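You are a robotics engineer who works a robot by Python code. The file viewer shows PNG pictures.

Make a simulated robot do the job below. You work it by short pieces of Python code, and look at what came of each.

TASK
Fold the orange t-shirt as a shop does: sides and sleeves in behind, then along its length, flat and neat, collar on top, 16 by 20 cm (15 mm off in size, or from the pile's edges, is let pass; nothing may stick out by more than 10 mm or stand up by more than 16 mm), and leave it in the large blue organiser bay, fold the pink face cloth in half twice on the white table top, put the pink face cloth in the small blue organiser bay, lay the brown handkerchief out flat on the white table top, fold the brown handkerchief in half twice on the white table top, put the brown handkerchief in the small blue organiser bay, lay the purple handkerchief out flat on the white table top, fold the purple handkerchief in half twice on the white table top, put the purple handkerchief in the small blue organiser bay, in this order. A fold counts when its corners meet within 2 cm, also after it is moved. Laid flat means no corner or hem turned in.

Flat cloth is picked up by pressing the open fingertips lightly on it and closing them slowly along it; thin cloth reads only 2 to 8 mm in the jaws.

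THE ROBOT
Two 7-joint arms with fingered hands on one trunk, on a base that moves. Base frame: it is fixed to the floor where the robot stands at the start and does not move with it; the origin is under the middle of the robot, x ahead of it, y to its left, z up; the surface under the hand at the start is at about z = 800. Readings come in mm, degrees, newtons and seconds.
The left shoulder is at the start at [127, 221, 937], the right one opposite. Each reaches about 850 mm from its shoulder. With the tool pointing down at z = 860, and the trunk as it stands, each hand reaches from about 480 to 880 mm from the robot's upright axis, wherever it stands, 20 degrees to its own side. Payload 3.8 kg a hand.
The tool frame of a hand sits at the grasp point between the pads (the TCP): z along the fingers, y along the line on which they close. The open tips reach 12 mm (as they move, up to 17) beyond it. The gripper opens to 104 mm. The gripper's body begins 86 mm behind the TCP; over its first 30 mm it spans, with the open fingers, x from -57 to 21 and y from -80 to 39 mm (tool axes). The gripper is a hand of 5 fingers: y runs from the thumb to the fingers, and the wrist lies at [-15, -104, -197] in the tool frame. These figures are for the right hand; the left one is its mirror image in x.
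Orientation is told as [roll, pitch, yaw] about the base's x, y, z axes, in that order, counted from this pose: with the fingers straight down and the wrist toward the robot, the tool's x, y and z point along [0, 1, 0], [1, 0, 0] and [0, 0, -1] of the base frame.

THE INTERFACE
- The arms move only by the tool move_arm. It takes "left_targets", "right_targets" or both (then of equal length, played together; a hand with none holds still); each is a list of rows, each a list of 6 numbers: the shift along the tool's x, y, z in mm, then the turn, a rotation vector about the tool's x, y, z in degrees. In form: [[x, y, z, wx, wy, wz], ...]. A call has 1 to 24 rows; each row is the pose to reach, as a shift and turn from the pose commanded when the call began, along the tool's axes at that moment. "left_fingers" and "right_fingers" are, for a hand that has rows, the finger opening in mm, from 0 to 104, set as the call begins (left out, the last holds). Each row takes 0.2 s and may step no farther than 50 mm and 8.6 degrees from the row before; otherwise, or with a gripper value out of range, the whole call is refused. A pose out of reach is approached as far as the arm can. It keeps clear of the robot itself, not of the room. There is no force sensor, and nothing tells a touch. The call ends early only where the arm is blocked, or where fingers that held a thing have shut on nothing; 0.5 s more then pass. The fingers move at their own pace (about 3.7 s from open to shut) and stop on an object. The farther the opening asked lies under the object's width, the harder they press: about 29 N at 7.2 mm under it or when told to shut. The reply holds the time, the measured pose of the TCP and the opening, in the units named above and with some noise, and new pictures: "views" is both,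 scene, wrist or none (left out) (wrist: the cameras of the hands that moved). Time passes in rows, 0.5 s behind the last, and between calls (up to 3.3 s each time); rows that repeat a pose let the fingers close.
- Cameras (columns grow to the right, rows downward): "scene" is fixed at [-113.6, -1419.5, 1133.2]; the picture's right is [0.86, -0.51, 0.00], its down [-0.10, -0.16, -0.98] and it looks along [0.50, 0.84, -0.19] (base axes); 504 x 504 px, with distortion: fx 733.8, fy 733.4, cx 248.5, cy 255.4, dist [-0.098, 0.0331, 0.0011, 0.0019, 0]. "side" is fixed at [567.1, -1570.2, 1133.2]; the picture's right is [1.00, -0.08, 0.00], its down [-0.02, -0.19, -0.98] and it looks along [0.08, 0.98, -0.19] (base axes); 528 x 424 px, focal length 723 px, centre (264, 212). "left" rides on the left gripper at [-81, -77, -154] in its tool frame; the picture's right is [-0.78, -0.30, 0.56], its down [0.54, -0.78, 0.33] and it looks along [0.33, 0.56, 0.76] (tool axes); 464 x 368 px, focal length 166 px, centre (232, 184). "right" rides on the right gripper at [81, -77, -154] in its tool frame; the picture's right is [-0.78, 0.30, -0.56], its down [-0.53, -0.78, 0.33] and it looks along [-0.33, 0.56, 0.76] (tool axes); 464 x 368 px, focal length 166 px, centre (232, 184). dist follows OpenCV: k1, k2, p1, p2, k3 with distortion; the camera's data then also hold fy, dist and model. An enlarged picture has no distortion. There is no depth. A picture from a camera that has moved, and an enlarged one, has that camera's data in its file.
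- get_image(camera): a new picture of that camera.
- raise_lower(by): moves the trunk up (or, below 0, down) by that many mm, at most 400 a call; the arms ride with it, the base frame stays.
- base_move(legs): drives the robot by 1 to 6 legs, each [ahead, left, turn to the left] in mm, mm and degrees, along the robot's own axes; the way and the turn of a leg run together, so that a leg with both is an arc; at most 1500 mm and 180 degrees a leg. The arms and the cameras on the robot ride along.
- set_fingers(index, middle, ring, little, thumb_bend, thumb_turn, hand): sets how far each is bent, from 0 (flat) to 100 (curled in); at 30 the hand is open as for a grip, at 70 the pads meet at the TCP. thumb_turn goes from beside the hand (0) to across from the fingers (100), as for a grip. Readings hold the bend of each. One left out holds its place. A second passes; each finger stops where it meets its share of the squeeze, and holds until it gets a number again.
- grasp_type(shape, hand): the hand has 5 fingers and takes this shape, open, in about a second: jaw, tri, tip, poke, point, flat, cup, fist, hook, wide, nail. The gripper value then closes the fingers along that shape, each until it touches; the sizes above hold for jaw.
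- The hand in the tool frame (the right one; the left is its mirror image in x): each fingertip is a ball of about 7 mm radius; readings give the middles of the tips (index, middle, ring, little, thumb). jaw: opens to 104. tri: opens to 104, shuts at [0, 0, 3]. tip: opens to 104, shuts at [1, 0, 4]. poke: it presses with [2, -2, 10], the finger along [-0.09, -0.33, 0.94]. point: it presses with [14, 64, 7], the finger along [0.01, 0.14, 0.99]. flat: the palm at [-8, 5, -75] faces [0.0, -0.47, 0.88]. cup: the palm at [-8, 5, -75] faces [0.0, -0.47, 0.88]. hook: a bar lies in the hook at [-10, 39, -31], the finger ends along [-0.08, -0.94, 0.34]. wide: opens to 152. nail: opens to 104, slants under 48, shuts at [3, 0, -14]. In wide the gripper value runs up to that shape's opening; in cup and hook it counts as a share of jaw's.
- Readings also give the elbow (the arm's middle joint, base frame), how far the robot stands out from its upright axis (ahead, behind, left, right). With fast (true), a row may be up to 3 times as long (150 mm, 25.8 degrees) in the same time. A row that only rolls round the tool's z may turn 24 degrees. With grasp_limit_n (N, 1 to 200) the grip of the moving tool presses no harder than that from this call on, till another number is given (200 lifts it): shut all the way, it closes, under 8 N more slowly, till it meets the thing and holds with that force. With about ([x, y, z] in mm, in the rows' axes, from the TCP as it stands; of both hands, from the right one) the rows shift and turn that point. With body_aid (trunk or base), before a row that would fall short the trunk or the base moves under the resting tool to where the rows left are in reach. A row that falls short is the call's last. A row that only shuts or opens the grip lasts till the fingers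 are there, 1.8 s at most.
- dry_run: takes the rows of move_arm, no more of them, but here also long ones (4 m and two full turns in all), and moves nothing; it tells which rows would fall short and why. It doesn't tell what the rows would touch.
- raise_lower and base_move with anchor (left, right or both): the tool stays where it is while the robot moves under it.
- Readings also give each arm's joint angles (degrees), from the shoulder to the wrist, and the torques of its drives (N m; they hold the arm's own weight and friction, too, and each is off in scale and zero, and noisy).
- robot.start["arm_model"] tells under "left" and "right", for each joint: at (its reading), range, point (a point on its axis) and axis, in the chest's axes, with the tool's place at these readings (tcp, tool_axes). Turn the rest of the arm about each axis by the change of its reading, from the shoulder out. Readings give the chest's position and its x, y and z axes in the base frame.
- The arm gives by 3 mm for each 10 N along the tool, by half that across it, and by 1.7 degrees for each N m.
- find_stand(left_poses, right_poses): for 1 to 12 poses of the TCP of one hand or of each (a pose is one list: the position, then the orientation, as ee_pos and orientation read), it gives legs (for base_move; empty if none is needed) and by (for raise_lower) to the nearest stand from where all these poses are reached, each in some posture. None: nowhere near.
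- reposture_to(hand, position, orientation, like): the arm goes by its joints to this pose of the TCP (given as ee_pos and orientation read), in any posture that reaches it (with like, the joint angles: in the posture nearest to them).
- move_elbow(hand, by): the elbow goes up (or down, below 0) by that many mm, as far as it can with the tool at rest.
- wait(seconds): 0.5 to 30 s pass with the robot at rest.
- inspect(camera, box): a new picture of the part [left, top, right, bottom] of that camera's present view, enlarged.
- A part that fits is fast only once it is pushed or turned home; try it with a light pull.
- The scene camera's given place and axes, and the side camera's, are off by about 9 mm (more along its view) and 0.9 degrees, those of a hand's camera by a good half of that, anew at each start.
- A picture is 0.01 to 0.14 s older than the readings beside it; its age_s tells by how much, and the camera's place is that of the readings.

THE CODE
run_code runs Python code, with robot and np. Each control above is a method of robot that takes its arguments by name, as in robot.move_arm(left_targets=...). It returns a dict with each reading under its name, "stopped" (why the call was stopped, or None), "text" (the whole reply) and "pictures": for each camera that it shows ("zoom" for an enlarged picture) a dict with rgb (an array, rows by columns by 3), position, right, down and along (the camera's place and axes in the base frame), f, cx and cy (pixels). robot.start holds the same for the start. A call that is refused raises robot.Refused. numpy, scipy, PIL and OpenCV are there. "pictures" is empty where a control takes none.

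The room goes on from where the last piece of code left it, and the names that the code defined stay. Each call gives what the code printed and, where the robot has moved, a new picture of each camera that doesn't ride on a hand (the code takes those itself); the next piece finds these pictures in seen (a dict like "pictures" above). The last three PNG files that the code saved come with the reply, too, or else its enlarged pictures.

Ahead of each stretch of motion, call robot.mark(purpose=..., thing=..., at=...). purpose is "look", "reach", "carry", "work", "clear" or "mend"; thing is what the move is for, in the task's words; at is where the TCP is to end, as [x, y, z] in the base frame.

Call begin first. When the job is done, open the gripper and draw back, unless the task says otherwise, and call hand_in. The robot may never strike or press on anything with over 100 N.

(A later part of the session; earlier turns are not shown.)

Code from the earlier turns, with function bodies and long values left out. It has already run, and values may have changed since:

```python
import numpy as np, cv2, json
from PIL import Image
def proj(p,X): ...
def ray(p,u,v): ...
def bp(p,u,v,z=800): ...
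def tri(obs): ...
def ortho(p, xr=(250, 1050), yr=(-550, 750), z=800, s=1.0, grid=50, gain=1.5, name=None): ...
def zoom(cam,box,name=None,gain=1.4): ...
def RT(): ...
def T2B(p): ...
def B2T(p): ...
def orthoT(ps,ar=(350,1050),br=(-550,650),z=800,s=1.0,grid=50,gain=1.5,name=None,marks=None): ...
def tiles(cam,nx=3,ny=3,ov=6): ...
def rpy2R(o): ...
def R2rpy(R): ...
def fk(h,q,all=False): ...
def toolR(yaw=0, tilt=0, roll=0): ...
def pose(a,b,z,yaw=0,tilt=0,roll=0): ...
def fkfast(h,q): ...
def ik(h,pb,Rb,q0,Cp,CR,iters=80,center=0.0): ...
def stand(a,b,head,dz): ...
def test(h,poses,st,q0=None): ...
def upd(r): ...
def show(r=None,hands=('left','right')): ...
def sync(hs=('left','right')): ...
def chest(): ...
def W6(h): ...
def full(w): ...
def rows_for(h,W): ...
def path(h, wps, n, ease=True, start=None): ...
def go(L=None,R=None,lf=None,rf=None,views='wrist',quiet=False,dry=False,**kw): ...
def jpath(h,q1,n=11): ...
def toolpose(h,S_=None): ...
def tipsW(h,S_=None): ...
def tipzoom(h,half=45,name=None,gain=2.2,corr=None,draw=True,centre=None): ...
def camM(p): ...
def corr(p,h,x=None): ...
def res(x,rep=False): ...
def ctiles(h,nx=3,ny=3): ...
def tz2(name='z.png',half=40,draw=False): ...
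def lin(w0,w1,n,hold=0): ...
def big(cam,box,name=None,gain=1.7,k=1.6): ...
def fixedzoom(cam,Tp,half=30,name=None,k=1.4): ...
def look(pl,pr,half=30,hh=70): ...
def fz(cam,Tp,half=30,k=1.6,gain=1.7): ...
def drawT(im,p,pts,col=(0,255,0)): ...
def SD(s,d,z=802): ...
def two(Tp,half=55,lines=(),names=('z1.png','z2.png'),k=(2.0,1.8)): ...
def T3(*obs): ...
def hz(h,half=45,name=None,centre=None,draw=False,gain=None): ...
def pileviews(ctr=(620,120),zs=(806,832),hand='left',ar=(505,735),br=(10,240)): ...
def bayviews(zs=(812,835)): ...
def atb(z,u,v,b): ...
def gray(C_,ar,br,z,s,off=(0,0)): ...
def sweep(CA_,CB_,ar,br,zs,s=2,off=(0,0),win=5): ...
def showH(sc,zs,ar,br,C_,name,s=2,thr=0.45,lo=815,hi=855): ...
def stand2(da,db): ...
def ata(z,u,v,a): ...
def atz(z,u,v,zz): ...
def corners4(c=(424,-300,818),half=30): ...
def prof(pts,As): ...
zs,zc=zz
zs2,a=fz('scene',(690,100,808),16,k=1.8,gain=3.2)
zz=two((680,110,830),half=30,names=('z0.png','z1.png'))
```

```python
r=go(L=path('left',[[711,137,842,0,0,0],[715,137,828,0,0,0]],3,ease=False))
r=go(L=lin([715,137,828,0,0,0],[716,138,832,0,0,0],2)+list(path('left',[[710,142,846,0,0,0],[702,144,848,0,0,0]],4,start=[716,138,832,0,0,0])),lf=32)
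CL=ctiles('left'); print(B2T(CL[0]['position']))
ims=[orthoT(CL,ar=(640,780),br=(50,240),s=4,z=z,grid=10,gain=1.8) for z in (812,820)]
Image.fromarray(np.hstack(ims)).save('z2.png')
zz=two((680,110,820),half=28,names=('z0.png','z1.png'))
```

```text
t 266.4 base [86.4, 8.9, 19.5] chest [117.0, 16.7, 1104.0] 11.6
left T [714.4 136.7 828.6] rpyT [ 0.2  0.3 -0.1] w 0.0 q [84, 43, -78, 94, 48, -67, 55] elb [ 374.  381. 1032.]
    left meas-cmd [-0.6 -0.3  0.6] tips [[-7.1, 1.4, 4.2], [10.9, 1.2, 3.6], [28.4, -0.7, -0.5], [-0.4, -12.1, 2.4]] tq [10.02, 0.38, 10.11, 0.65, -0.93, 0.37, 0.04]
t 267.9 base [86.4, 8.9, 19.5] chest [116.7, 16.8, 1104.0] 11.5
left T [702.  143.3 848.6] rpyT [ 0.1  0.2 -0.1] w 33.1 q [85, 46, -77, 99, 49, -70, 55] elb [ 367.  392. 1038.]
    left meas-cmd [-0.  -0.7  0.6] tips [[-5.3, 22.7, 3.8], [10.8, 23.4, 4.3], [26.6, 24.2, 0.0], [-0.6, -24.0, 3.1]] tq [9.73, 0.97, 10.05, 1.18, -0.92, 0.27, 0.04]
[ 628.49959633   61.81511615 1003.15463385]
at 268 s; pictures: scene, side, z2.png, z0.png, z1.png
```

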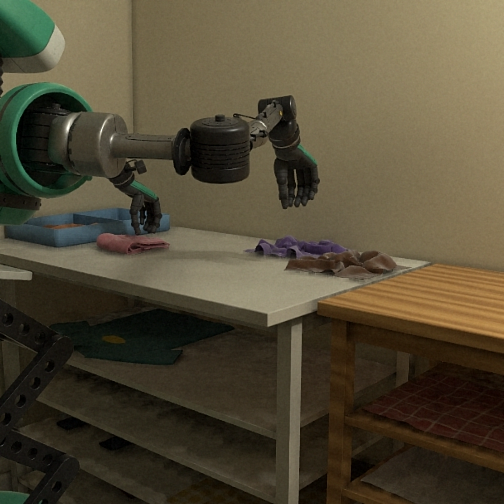

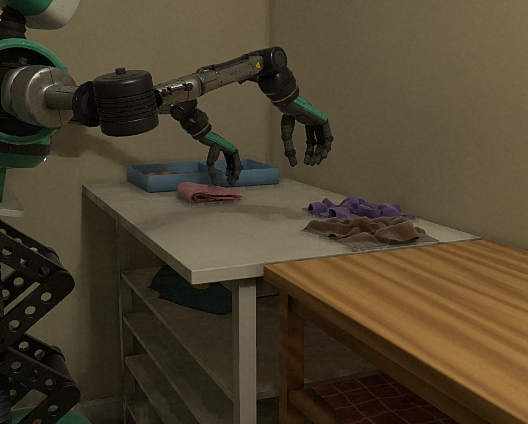

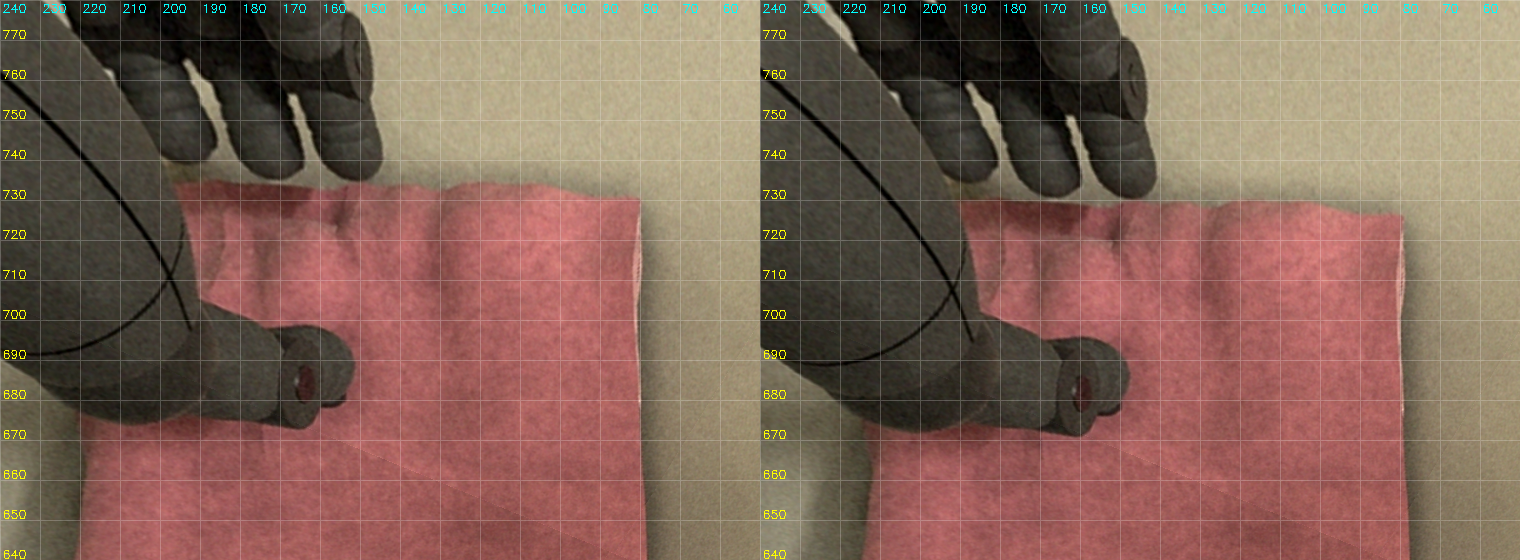

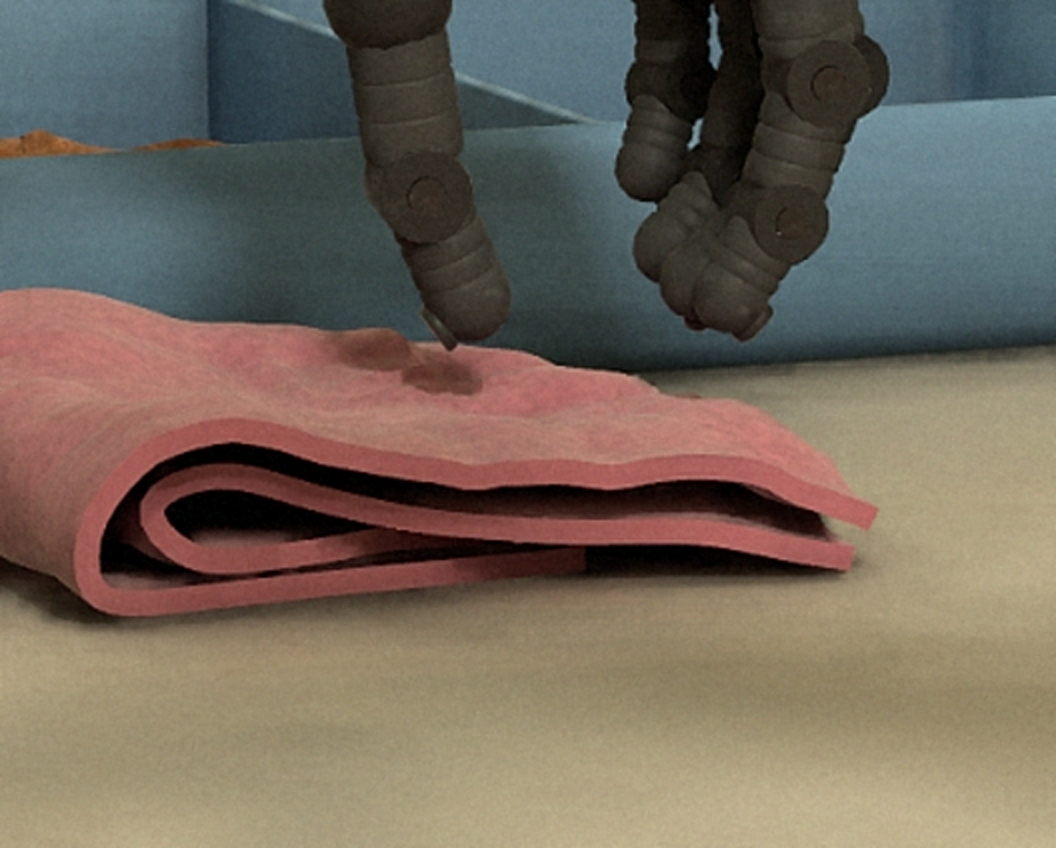

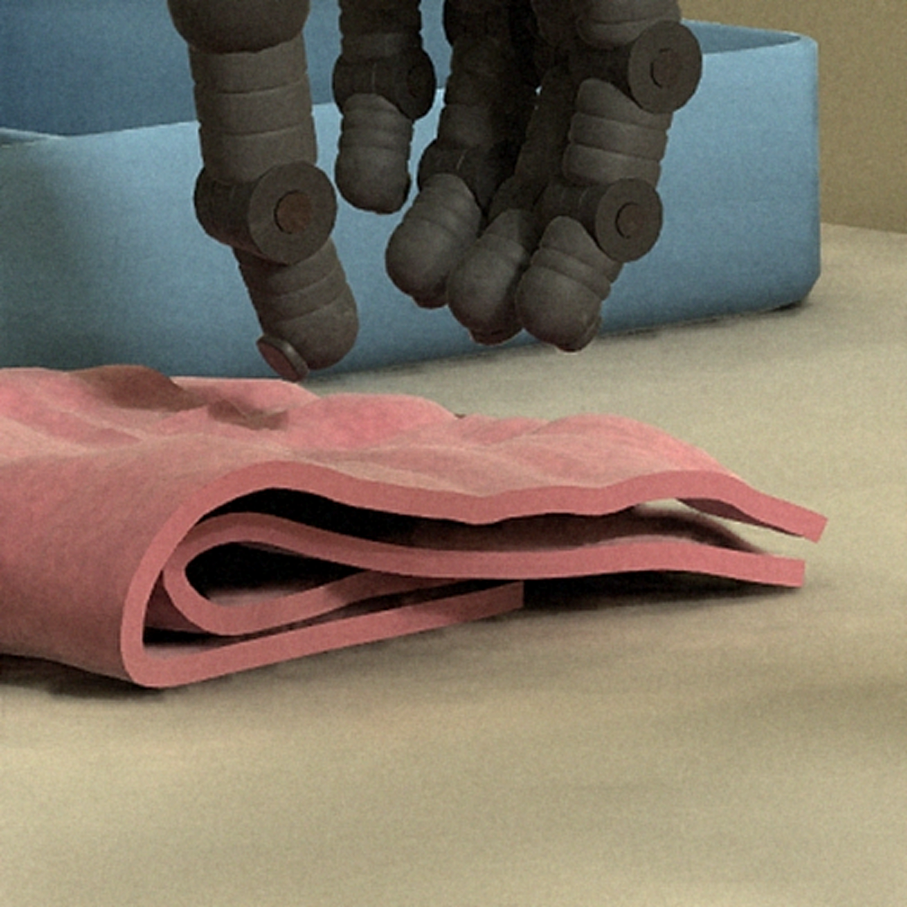

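```python
r=go(L=path('left',[[702,144,830,0,-2,0],[702,144,817,0,-2.5,0]],5))
r=go(L=lin([702,144,817,0,-2.5,0],[688,144,818,0,-2.5,0],6,hold=2),lf=0)
r=go(L=path('left',[[686,144,836,0,-2,0],[678,144,868,0,0,0]],4,ease=False))
z,im=hz('left',60,name='z2.png',gain=2.2)
zz=two((670,110,830),half=30,names=('z0.png','z1.png'))
```

```text
t 269.4 base [86.3, 8.9, 19.5] chest [116.0, 16.0, 1104.0] 11.5
left T [701.7 142.6 822.2] rpyT [ 0.   2.1 -0.1] w 33.6 q [83, 45, -78, 96, 49, -68, 54] elb [ 368.  386. 1028.]
    left meas-cmd [-0.3 -1.4  5.2] tips [[-5.3, 22.7, 3.8], [10.8, 23.4, 4.3], [26.6, 24.2, 0.0], [0.5, -25.3, 2.8]] tq [7.32, 0.89, 5.79, 0.35, -0.3, -0.08, -0.08]
t 271.4 base [86.3, 8.9, 19.6] chest [115.7, 15.9, 1105.0] 11.4
left T [688.2 143.1 823.4] rpyT [ 0.1  2.5 -0.1] w 0.0 q [83, 47, -79, 99, 49, -69, 56] elb [ 363.  393. 1033.]
    left meas-cmd [ 0.2 -0.9  5.4] tips [[-9.0, 8.0, 5.3], [10.4, 5.4, 4.5], [28.3, 0.2, 1.4], [0.8, -10.4, 1.0]] tq [6.4, 1.38, 5.23, 0.67, -0.09, -0.12, 0.0]
t 272.7 base [86.4, 8.9, 19.5] chest [116.5, 16.4, 1105.1] 11.4
left T [677.3 143.2 869.3] rpyT [ 0.3  0.1 -0.2] w 0.0 q [85, 49, -76, 105, 50, -73, 57] elb [ 356.  404. 1046.]
    left meas-cmd [-0.7 -0.8  1.3] tips [[-7.3, 8.0, 5.4], [8.5, 5.5, 4.6], [27.6, -0.1, 0.1], [0.5, -9.5, 2.5]] tq [9.68, 0.72, 10.02, 0.46, -0.76, 0.25, 0.01]
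at 273 s; pictures: scene, side, z2.png, z0.png, z1.png
```

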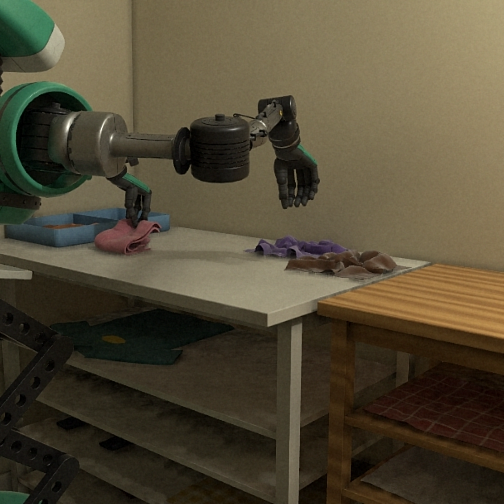

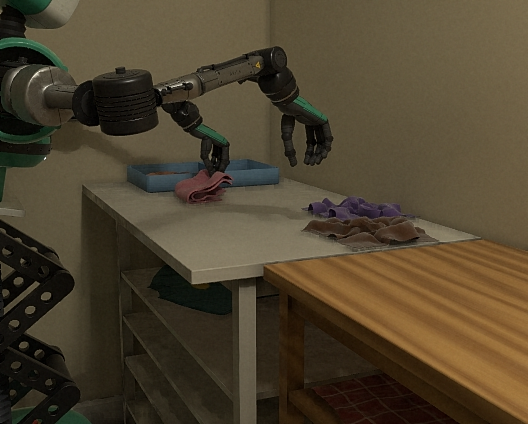

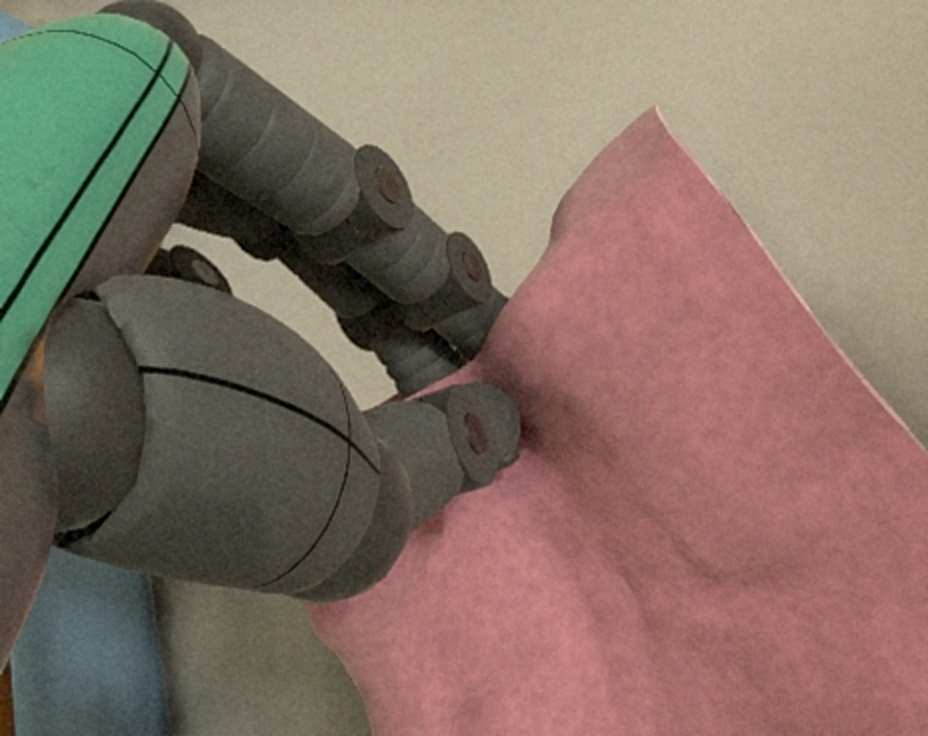

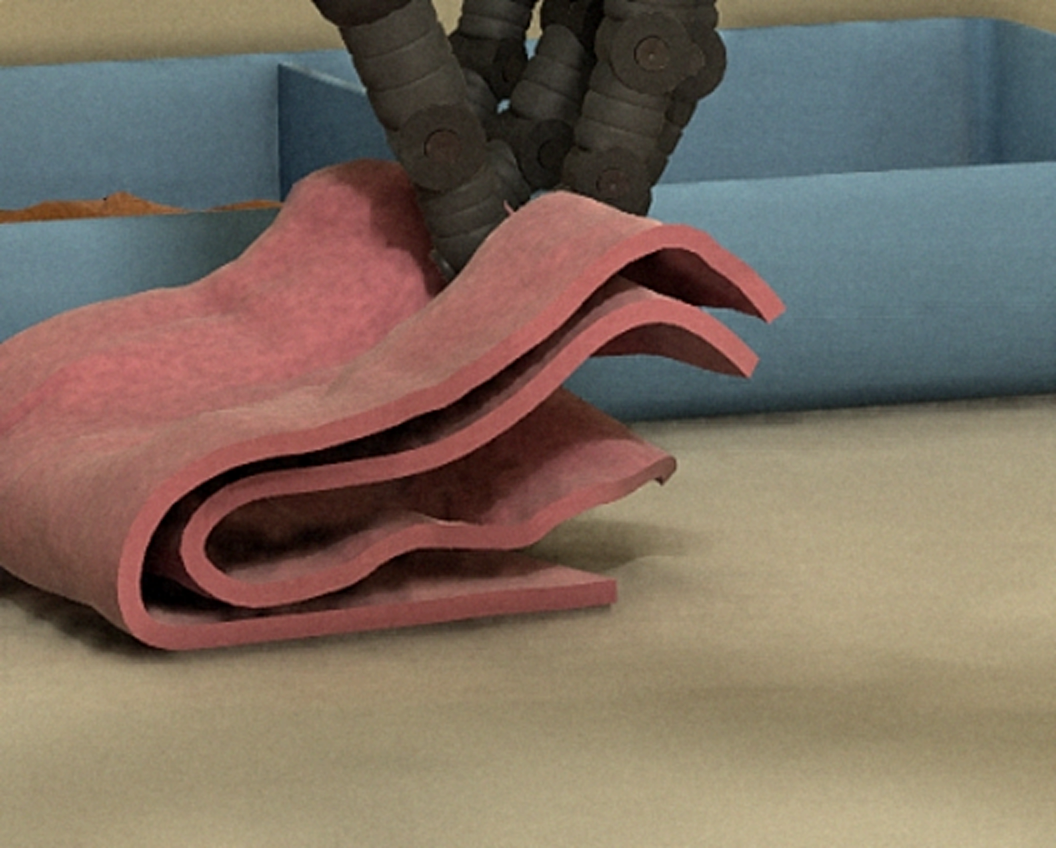

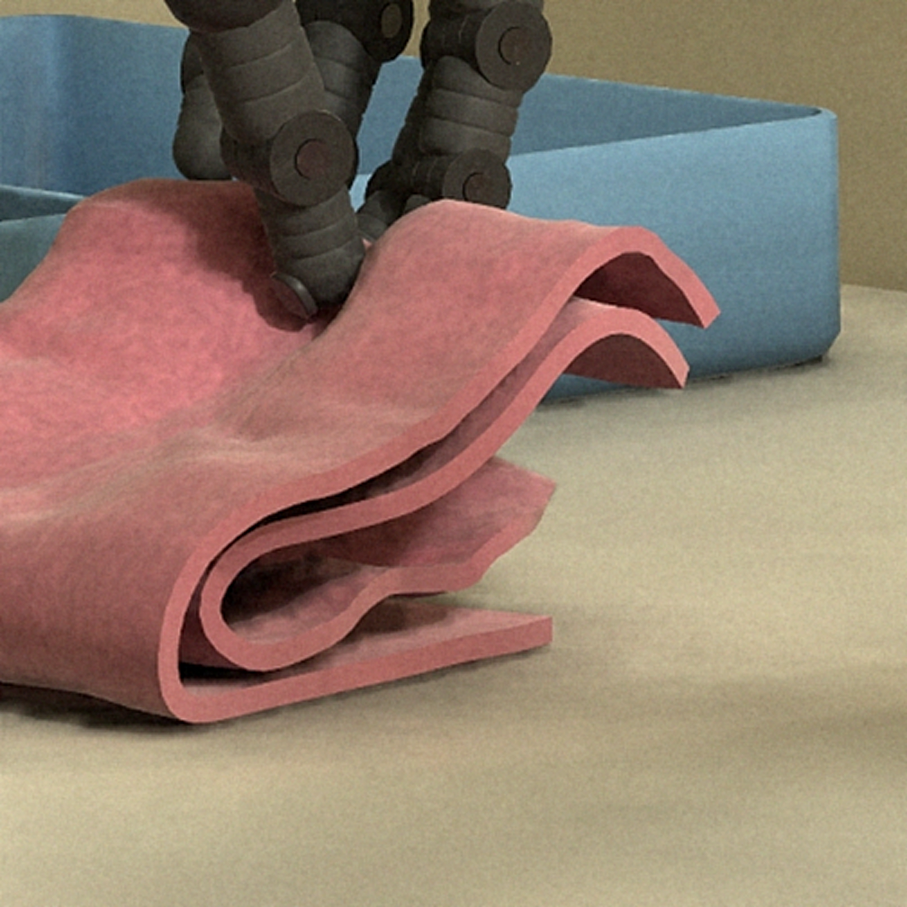

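```python
r=go(L=lin([678,144,868,0,0,0],[670,144,880,0,0,0],3,hold=1),lf=5)
zz=two((670,110,830),half=30,names=('z0.png','z1.png'))
```

```text
t 274.4 base [86.4, 8.9, 19.5] chest [116.7, 16.5, 1105.1] 11.4
left T [669.5 143.6 880. ] rpyT [-0.1 -0.1 -0.2] w 5.3 q [86, 51, -75, 108, 51, -74, 57] elb [ 352.  409. 1049.]
    left meas-cmd [-0.5 -0.4  0. ] tips [[-5.7, 10.3, 4.1], [10.7, 10.1, 3.3], [27.5, 9.7, -0.3], [-0.2, -12.2, 4.4]] tq [9.18, 0.49, 10.01, 0.54, -0.87, 0.31, -0.01]
at 274 s; pictures: scene, side, z0.png, z1.png
```

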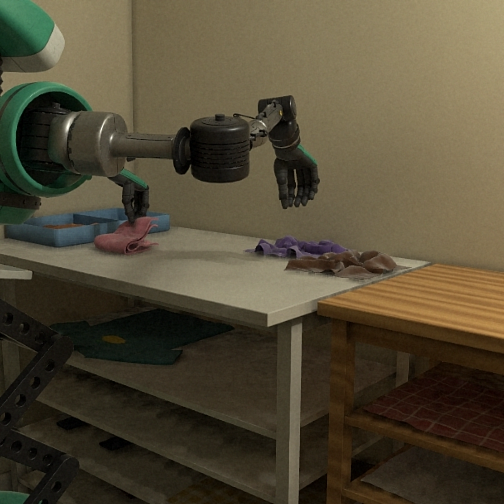

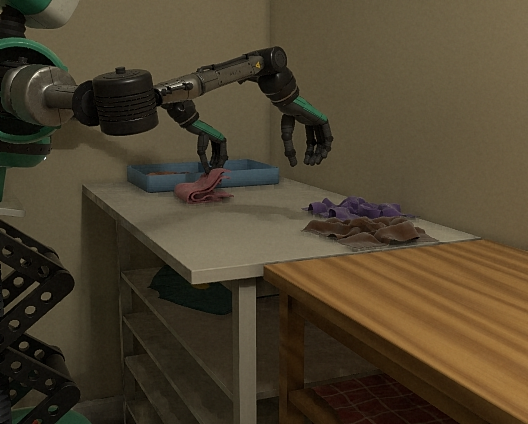

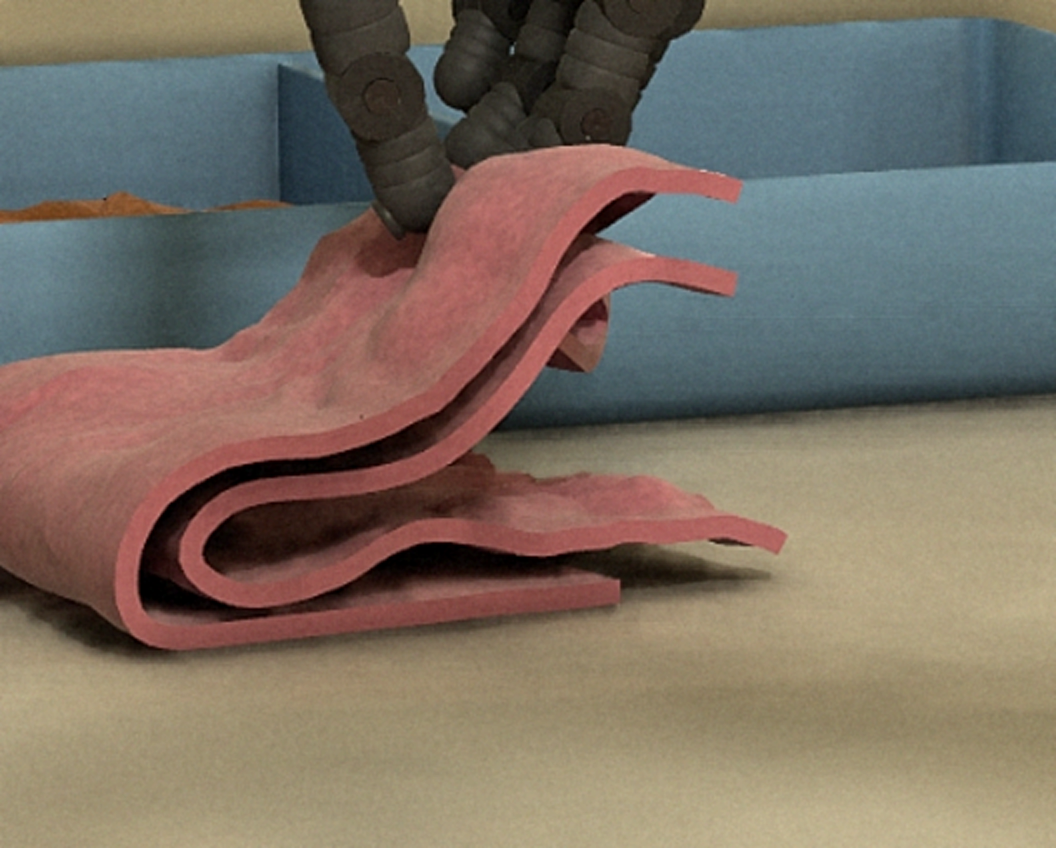

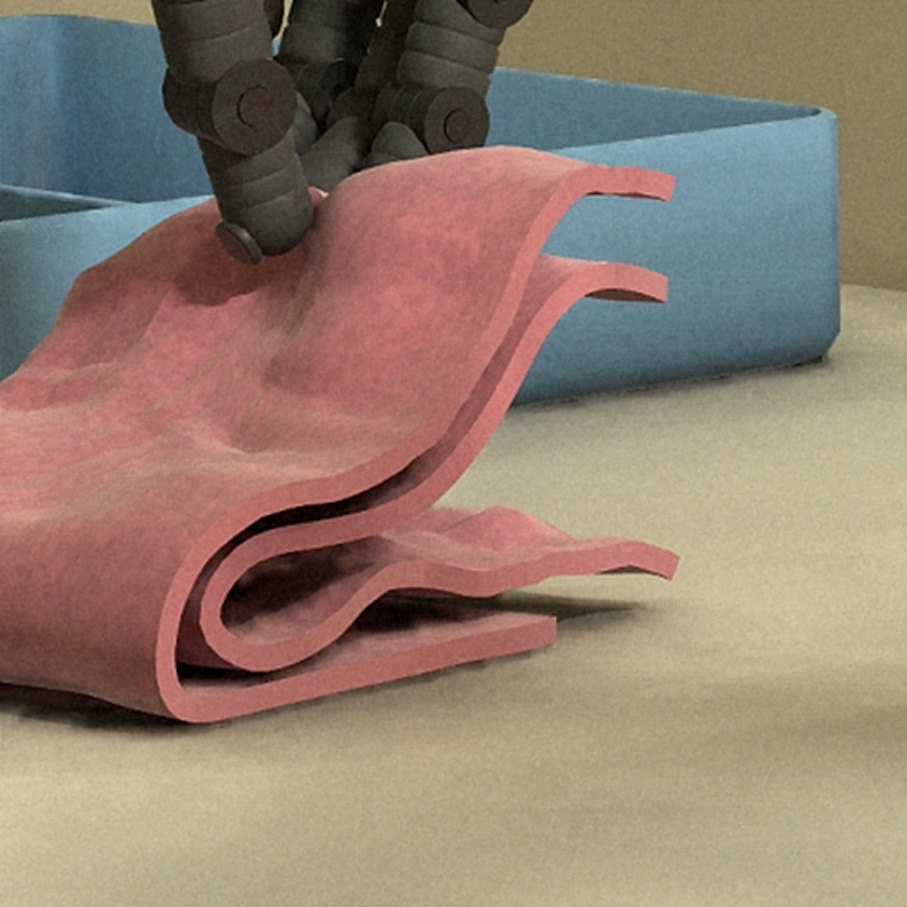

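```python
r=go(L=[[670,144,880,0,0,0]]*2,lf=0)
r=go(L=path('left',[[645,144,940,0,0,0],[665,144,1010,0,2,0],[750,144,1062,0,6,0]],12))
zz=two((750,140,940),half=65,names=('z0.png','z1.png'))
```

```text
t 275.9 base [86.4, 8.9, 19.5] chest [116.7, 16.5, 1105.1] 11.4
left T [669.5 143.5 879.9] rpyT [-0.1 -0.1 -0.1] w 0.0 q [86, 51, -75, 108, 51, -74, 57] elb [ 352.  409. 1049.]
    left meas-cmd [-0.5 -0.5 -0.1] tips [[-7.0, 5.5, 4.5], [12.8, 2.7, 5.2], [27.4, -0.1, 0.1], [0.8, -7.5, 4.4]] tq [9.56, 0.68, 10.13, 0.77, -0.89, 0.31, -0.01]
t 278.9 base [86.4, 8.9, 19.5] chest [116.7, 16.4, 1105.6] 11.4
left T [ 750.1  142.8 1062.4] rpyT [-0.  -5.8 -0.1] w 0.0 q [103, 37, -68, 85, 59, -82, 42] elb [ 399.  358. 1118.]
    left meas-cmd [ 0.1 -1.2  0.4] tips [[-7.0, 5.5, 4.5], [12.8, 2.7, 5.2], [27.4, -0.1, 0.1], [0.8, -7.5, 4.4]] tq [11.06, -0.19, 9.3, 0.34, -0.97, 0.55, 0.07]
at 280 s; pictures: scene, side, z0.png, z1.png
```

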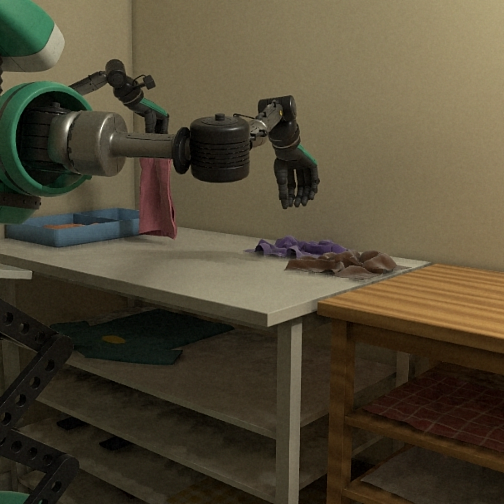

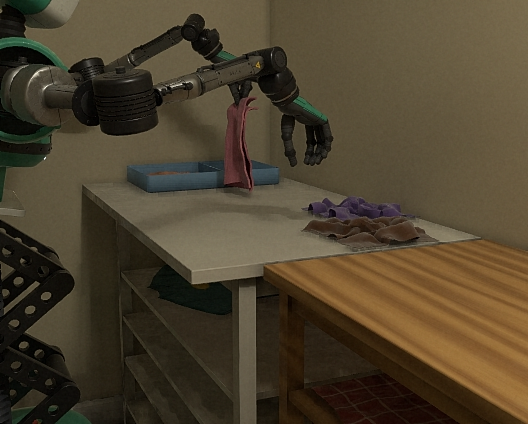

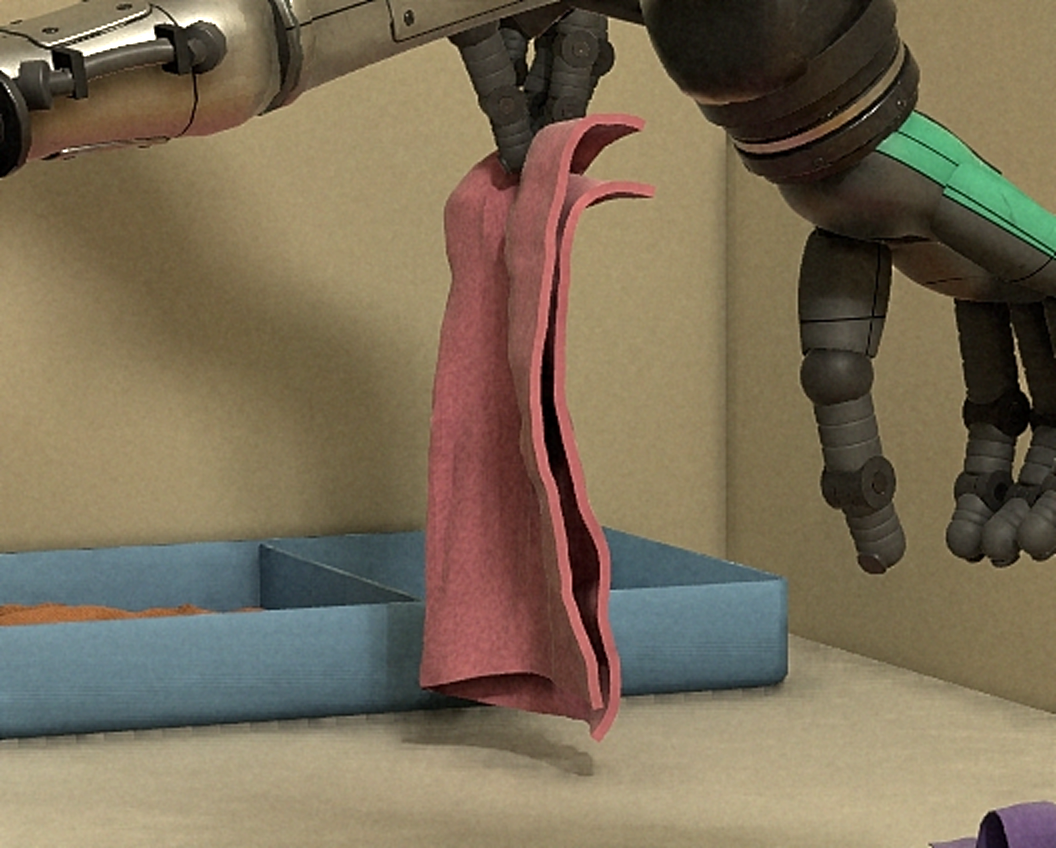

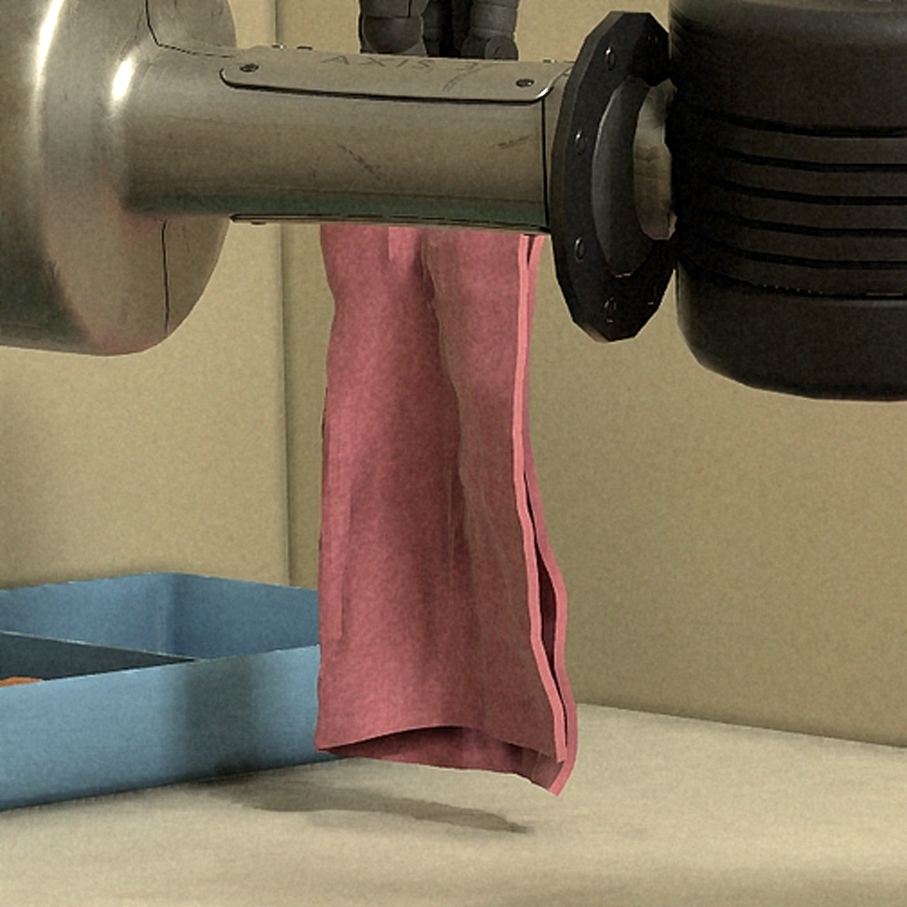

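```python
L1=path('left',[[815,144,1066,0,26,0],[822,144,1048,0,40,0],[780,144,1005,0,42,0],[700,144,945,0,36,0],[640,144,912,0,28,0],[595,144,898,0,20,0]],20)
r=go(L1)
zz=two((720,130,840),half=48,names=('z0.png','z1.png'))
CL=ctiles('left'); print(B2T(CL[0]['position']))
ims=[orthoT(CL,ar=(620,860),br=(20,260),s=3,z=z,grid=20,gain=1.8) for z in (810,818)]
Image.fromarray(np.hstack(ims)).save('z2.png')
```

```text
t 286.0 base [86.4, 8.9, 19.5] chest [116.8, 16.5, 1104.9] 11.5
left T [594.1 143.1 898.6] rpyT [  0.1 -20.   -0. ] w 0.0 q [78, 66, -76, 137, 23, -74, 77] elb [ 287.  454. 1045.]
    left meas-cmd [-0.9 -0.9  0.6] tips [[-7.0, 5.5, 4.5], [11.1, 4.2, 4.6], [27.4, -0.1, 0.1], [1.0, -6.6, 4.4]] tq [7.15, 1.45, 8.73, 0.6, -1.23, 0.1, -0.03]
[ 472.48409051   61.52161167 1017.9434229 ]
at 286 s; pictures: scene, side, z0.png, z1.png, z2.png
```

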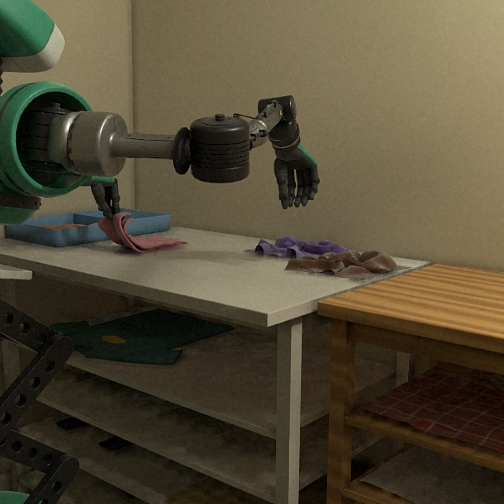

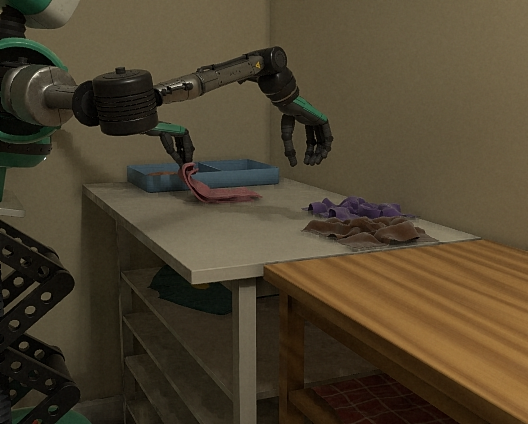

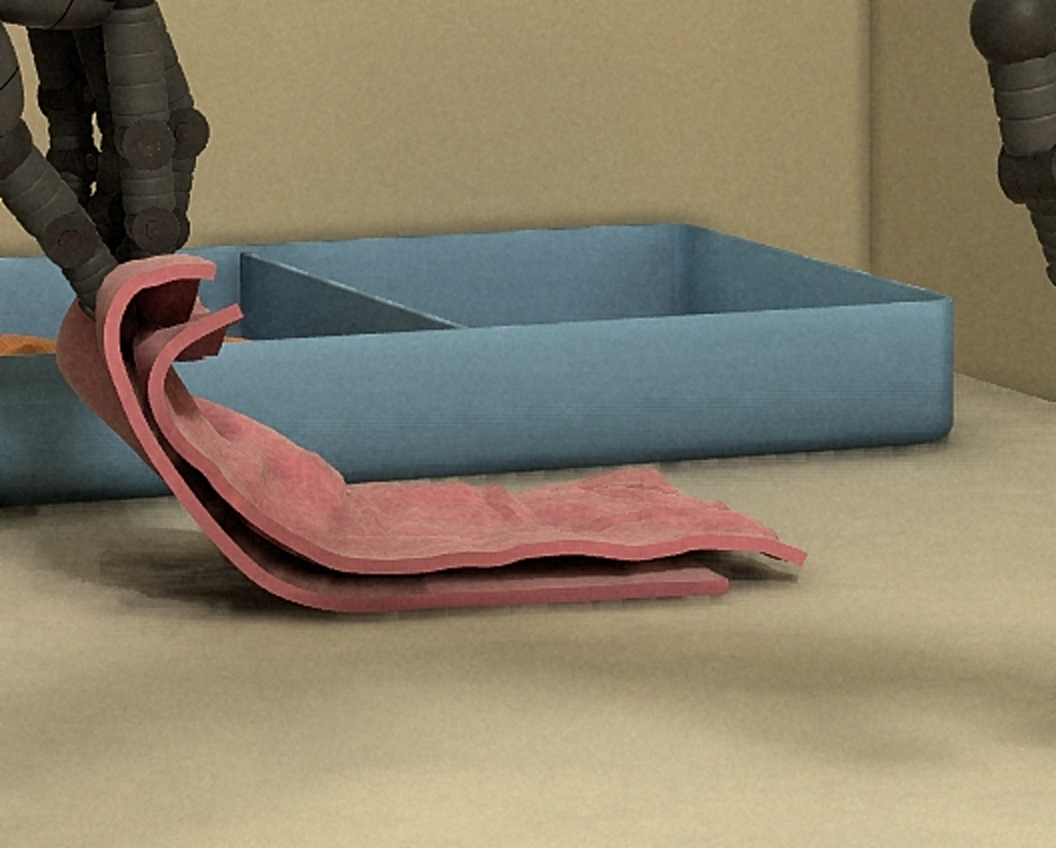

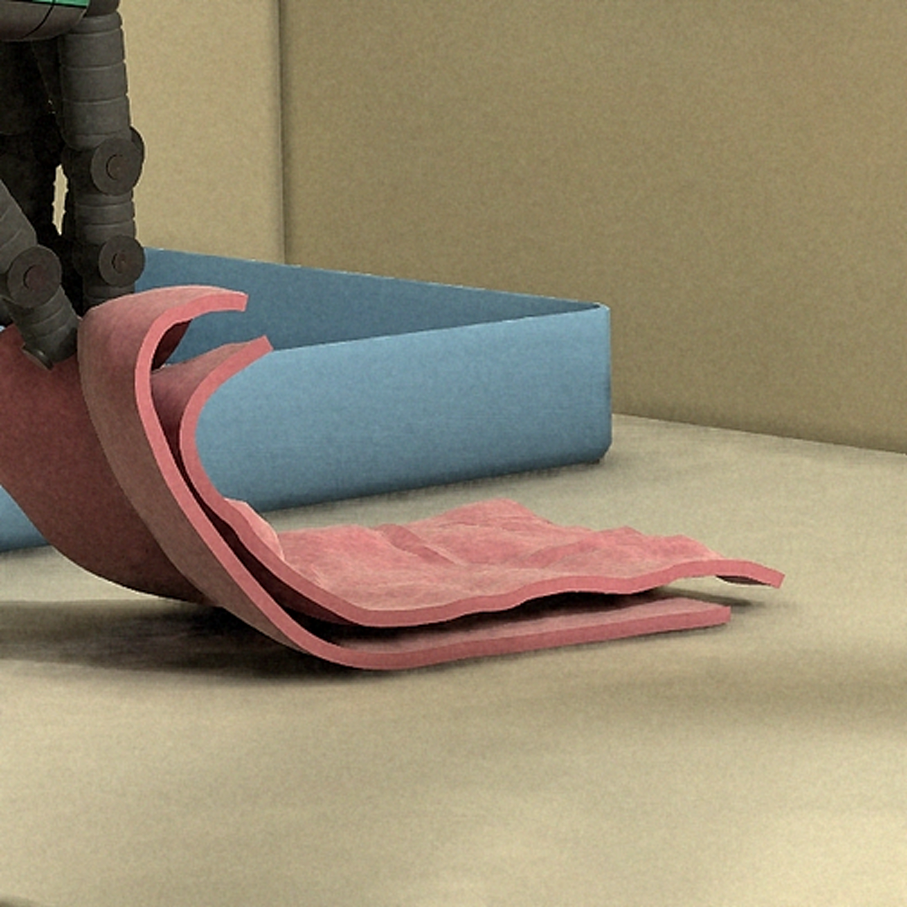

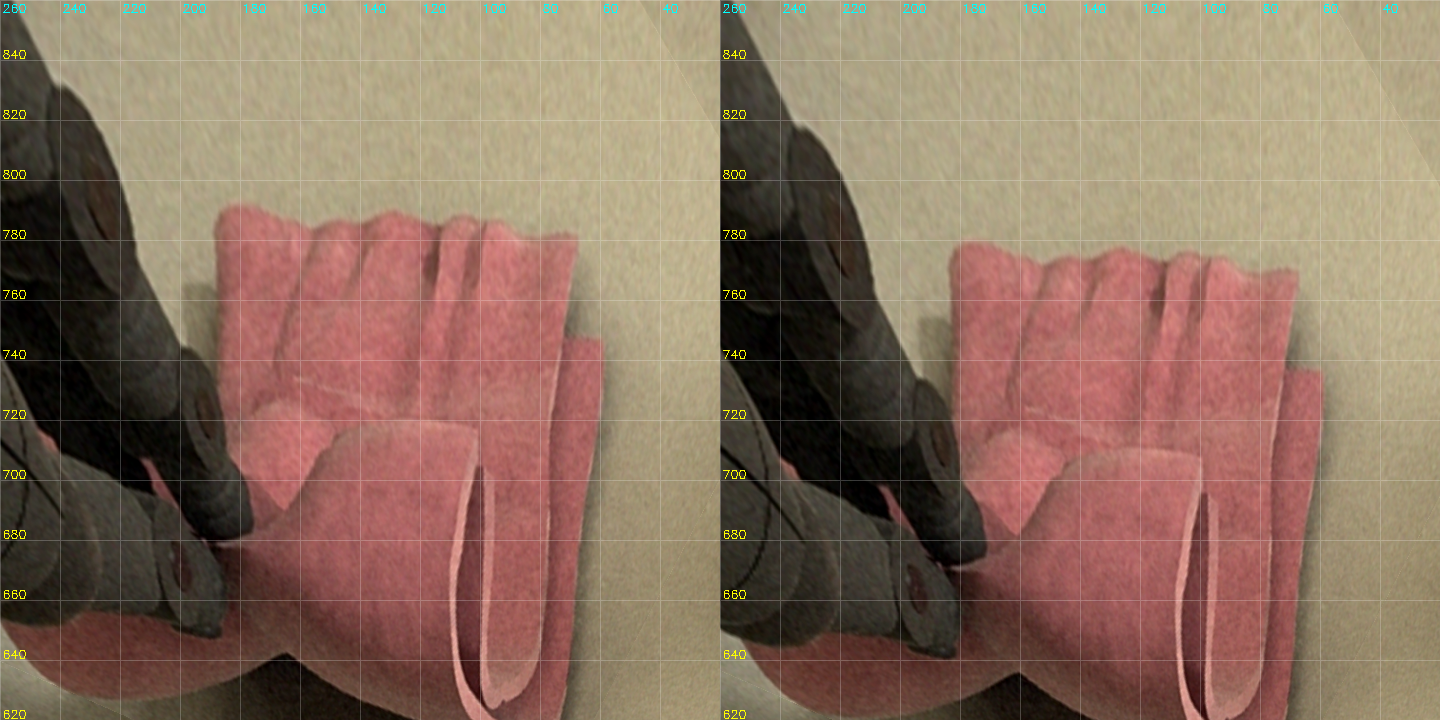

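```python
r=go(path('left',[[640,144,975,0,28,0],[655,144,1040,0,36,0],[635,144,1066,0,40,0]],11))
r=go(path('left',[[645,144,1047,0,40,0],[685,144,1005,0,36,0],[755,144,945,0,22,0],[800,144,912,0,12,0],[825,144,897,0,8,0]],16))
zz=two((730,130,840),half=48,names=('z0.png','z1.png'))
CL=ctiles('left'); print(B2T(CL[0]['position']))
ims=[orthoT(CL,ar=(600,840),br=(20,260),s=3,z=z,grid=20,gain=1.8) for z in (810,818)]
Image.fromarray(np.hstack(ims)).save('z2.png')
```

```text
t 288.9 base [86.4, 8.9, 19.5] chest [116.5, 16.6, 1103.6] 11.5
left T [ 634.1  142.8 1066.8] rpyT [ -0.  -39.9  -0.1] w 0.0 q [89, 64, -65, 137, 23, -76, 73] elb [ 300.  452. 1075.]
    left meas-cmd [-0.9 -1.2  0.8] tips [[-7.0, 5.5, 4.5], [9.7, 4.2, 5.2], [27.4, -0.1, 0.1], [1.0, -6.6, 4.4]] tq [7.43, 0.45, 8.83, -0.67, -1.54, 0.26, 0.01]
t 292.7 base [86.4, 8.9, 19.5] chest [116.8, 16.7, 1103.3] 11.6
left T [823.9 143.3 897.4] rpyT [ 0.1 -7.9  0. ] w 0.0 q [90, 31, -73, 70, 48, -61, 42] elb [ 412.  328. 1050.]
    left meas-cmd [-1.1 -0.7  0.4] tips [[-7.0, 5.5, 4.5], [9.7, 4.2, 5.2], [27.4, -0.1, 0.1], [1.0, -6.6, 4.4]] tq [12.18, 0.49, 8.91, 1.48, -0.83, 0.5, 0.03]
[ 729.98666108   61.86077146 1039.97967207]
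at 293 s; pictures: scene, side, z0.png, z1.png, z2.png
```

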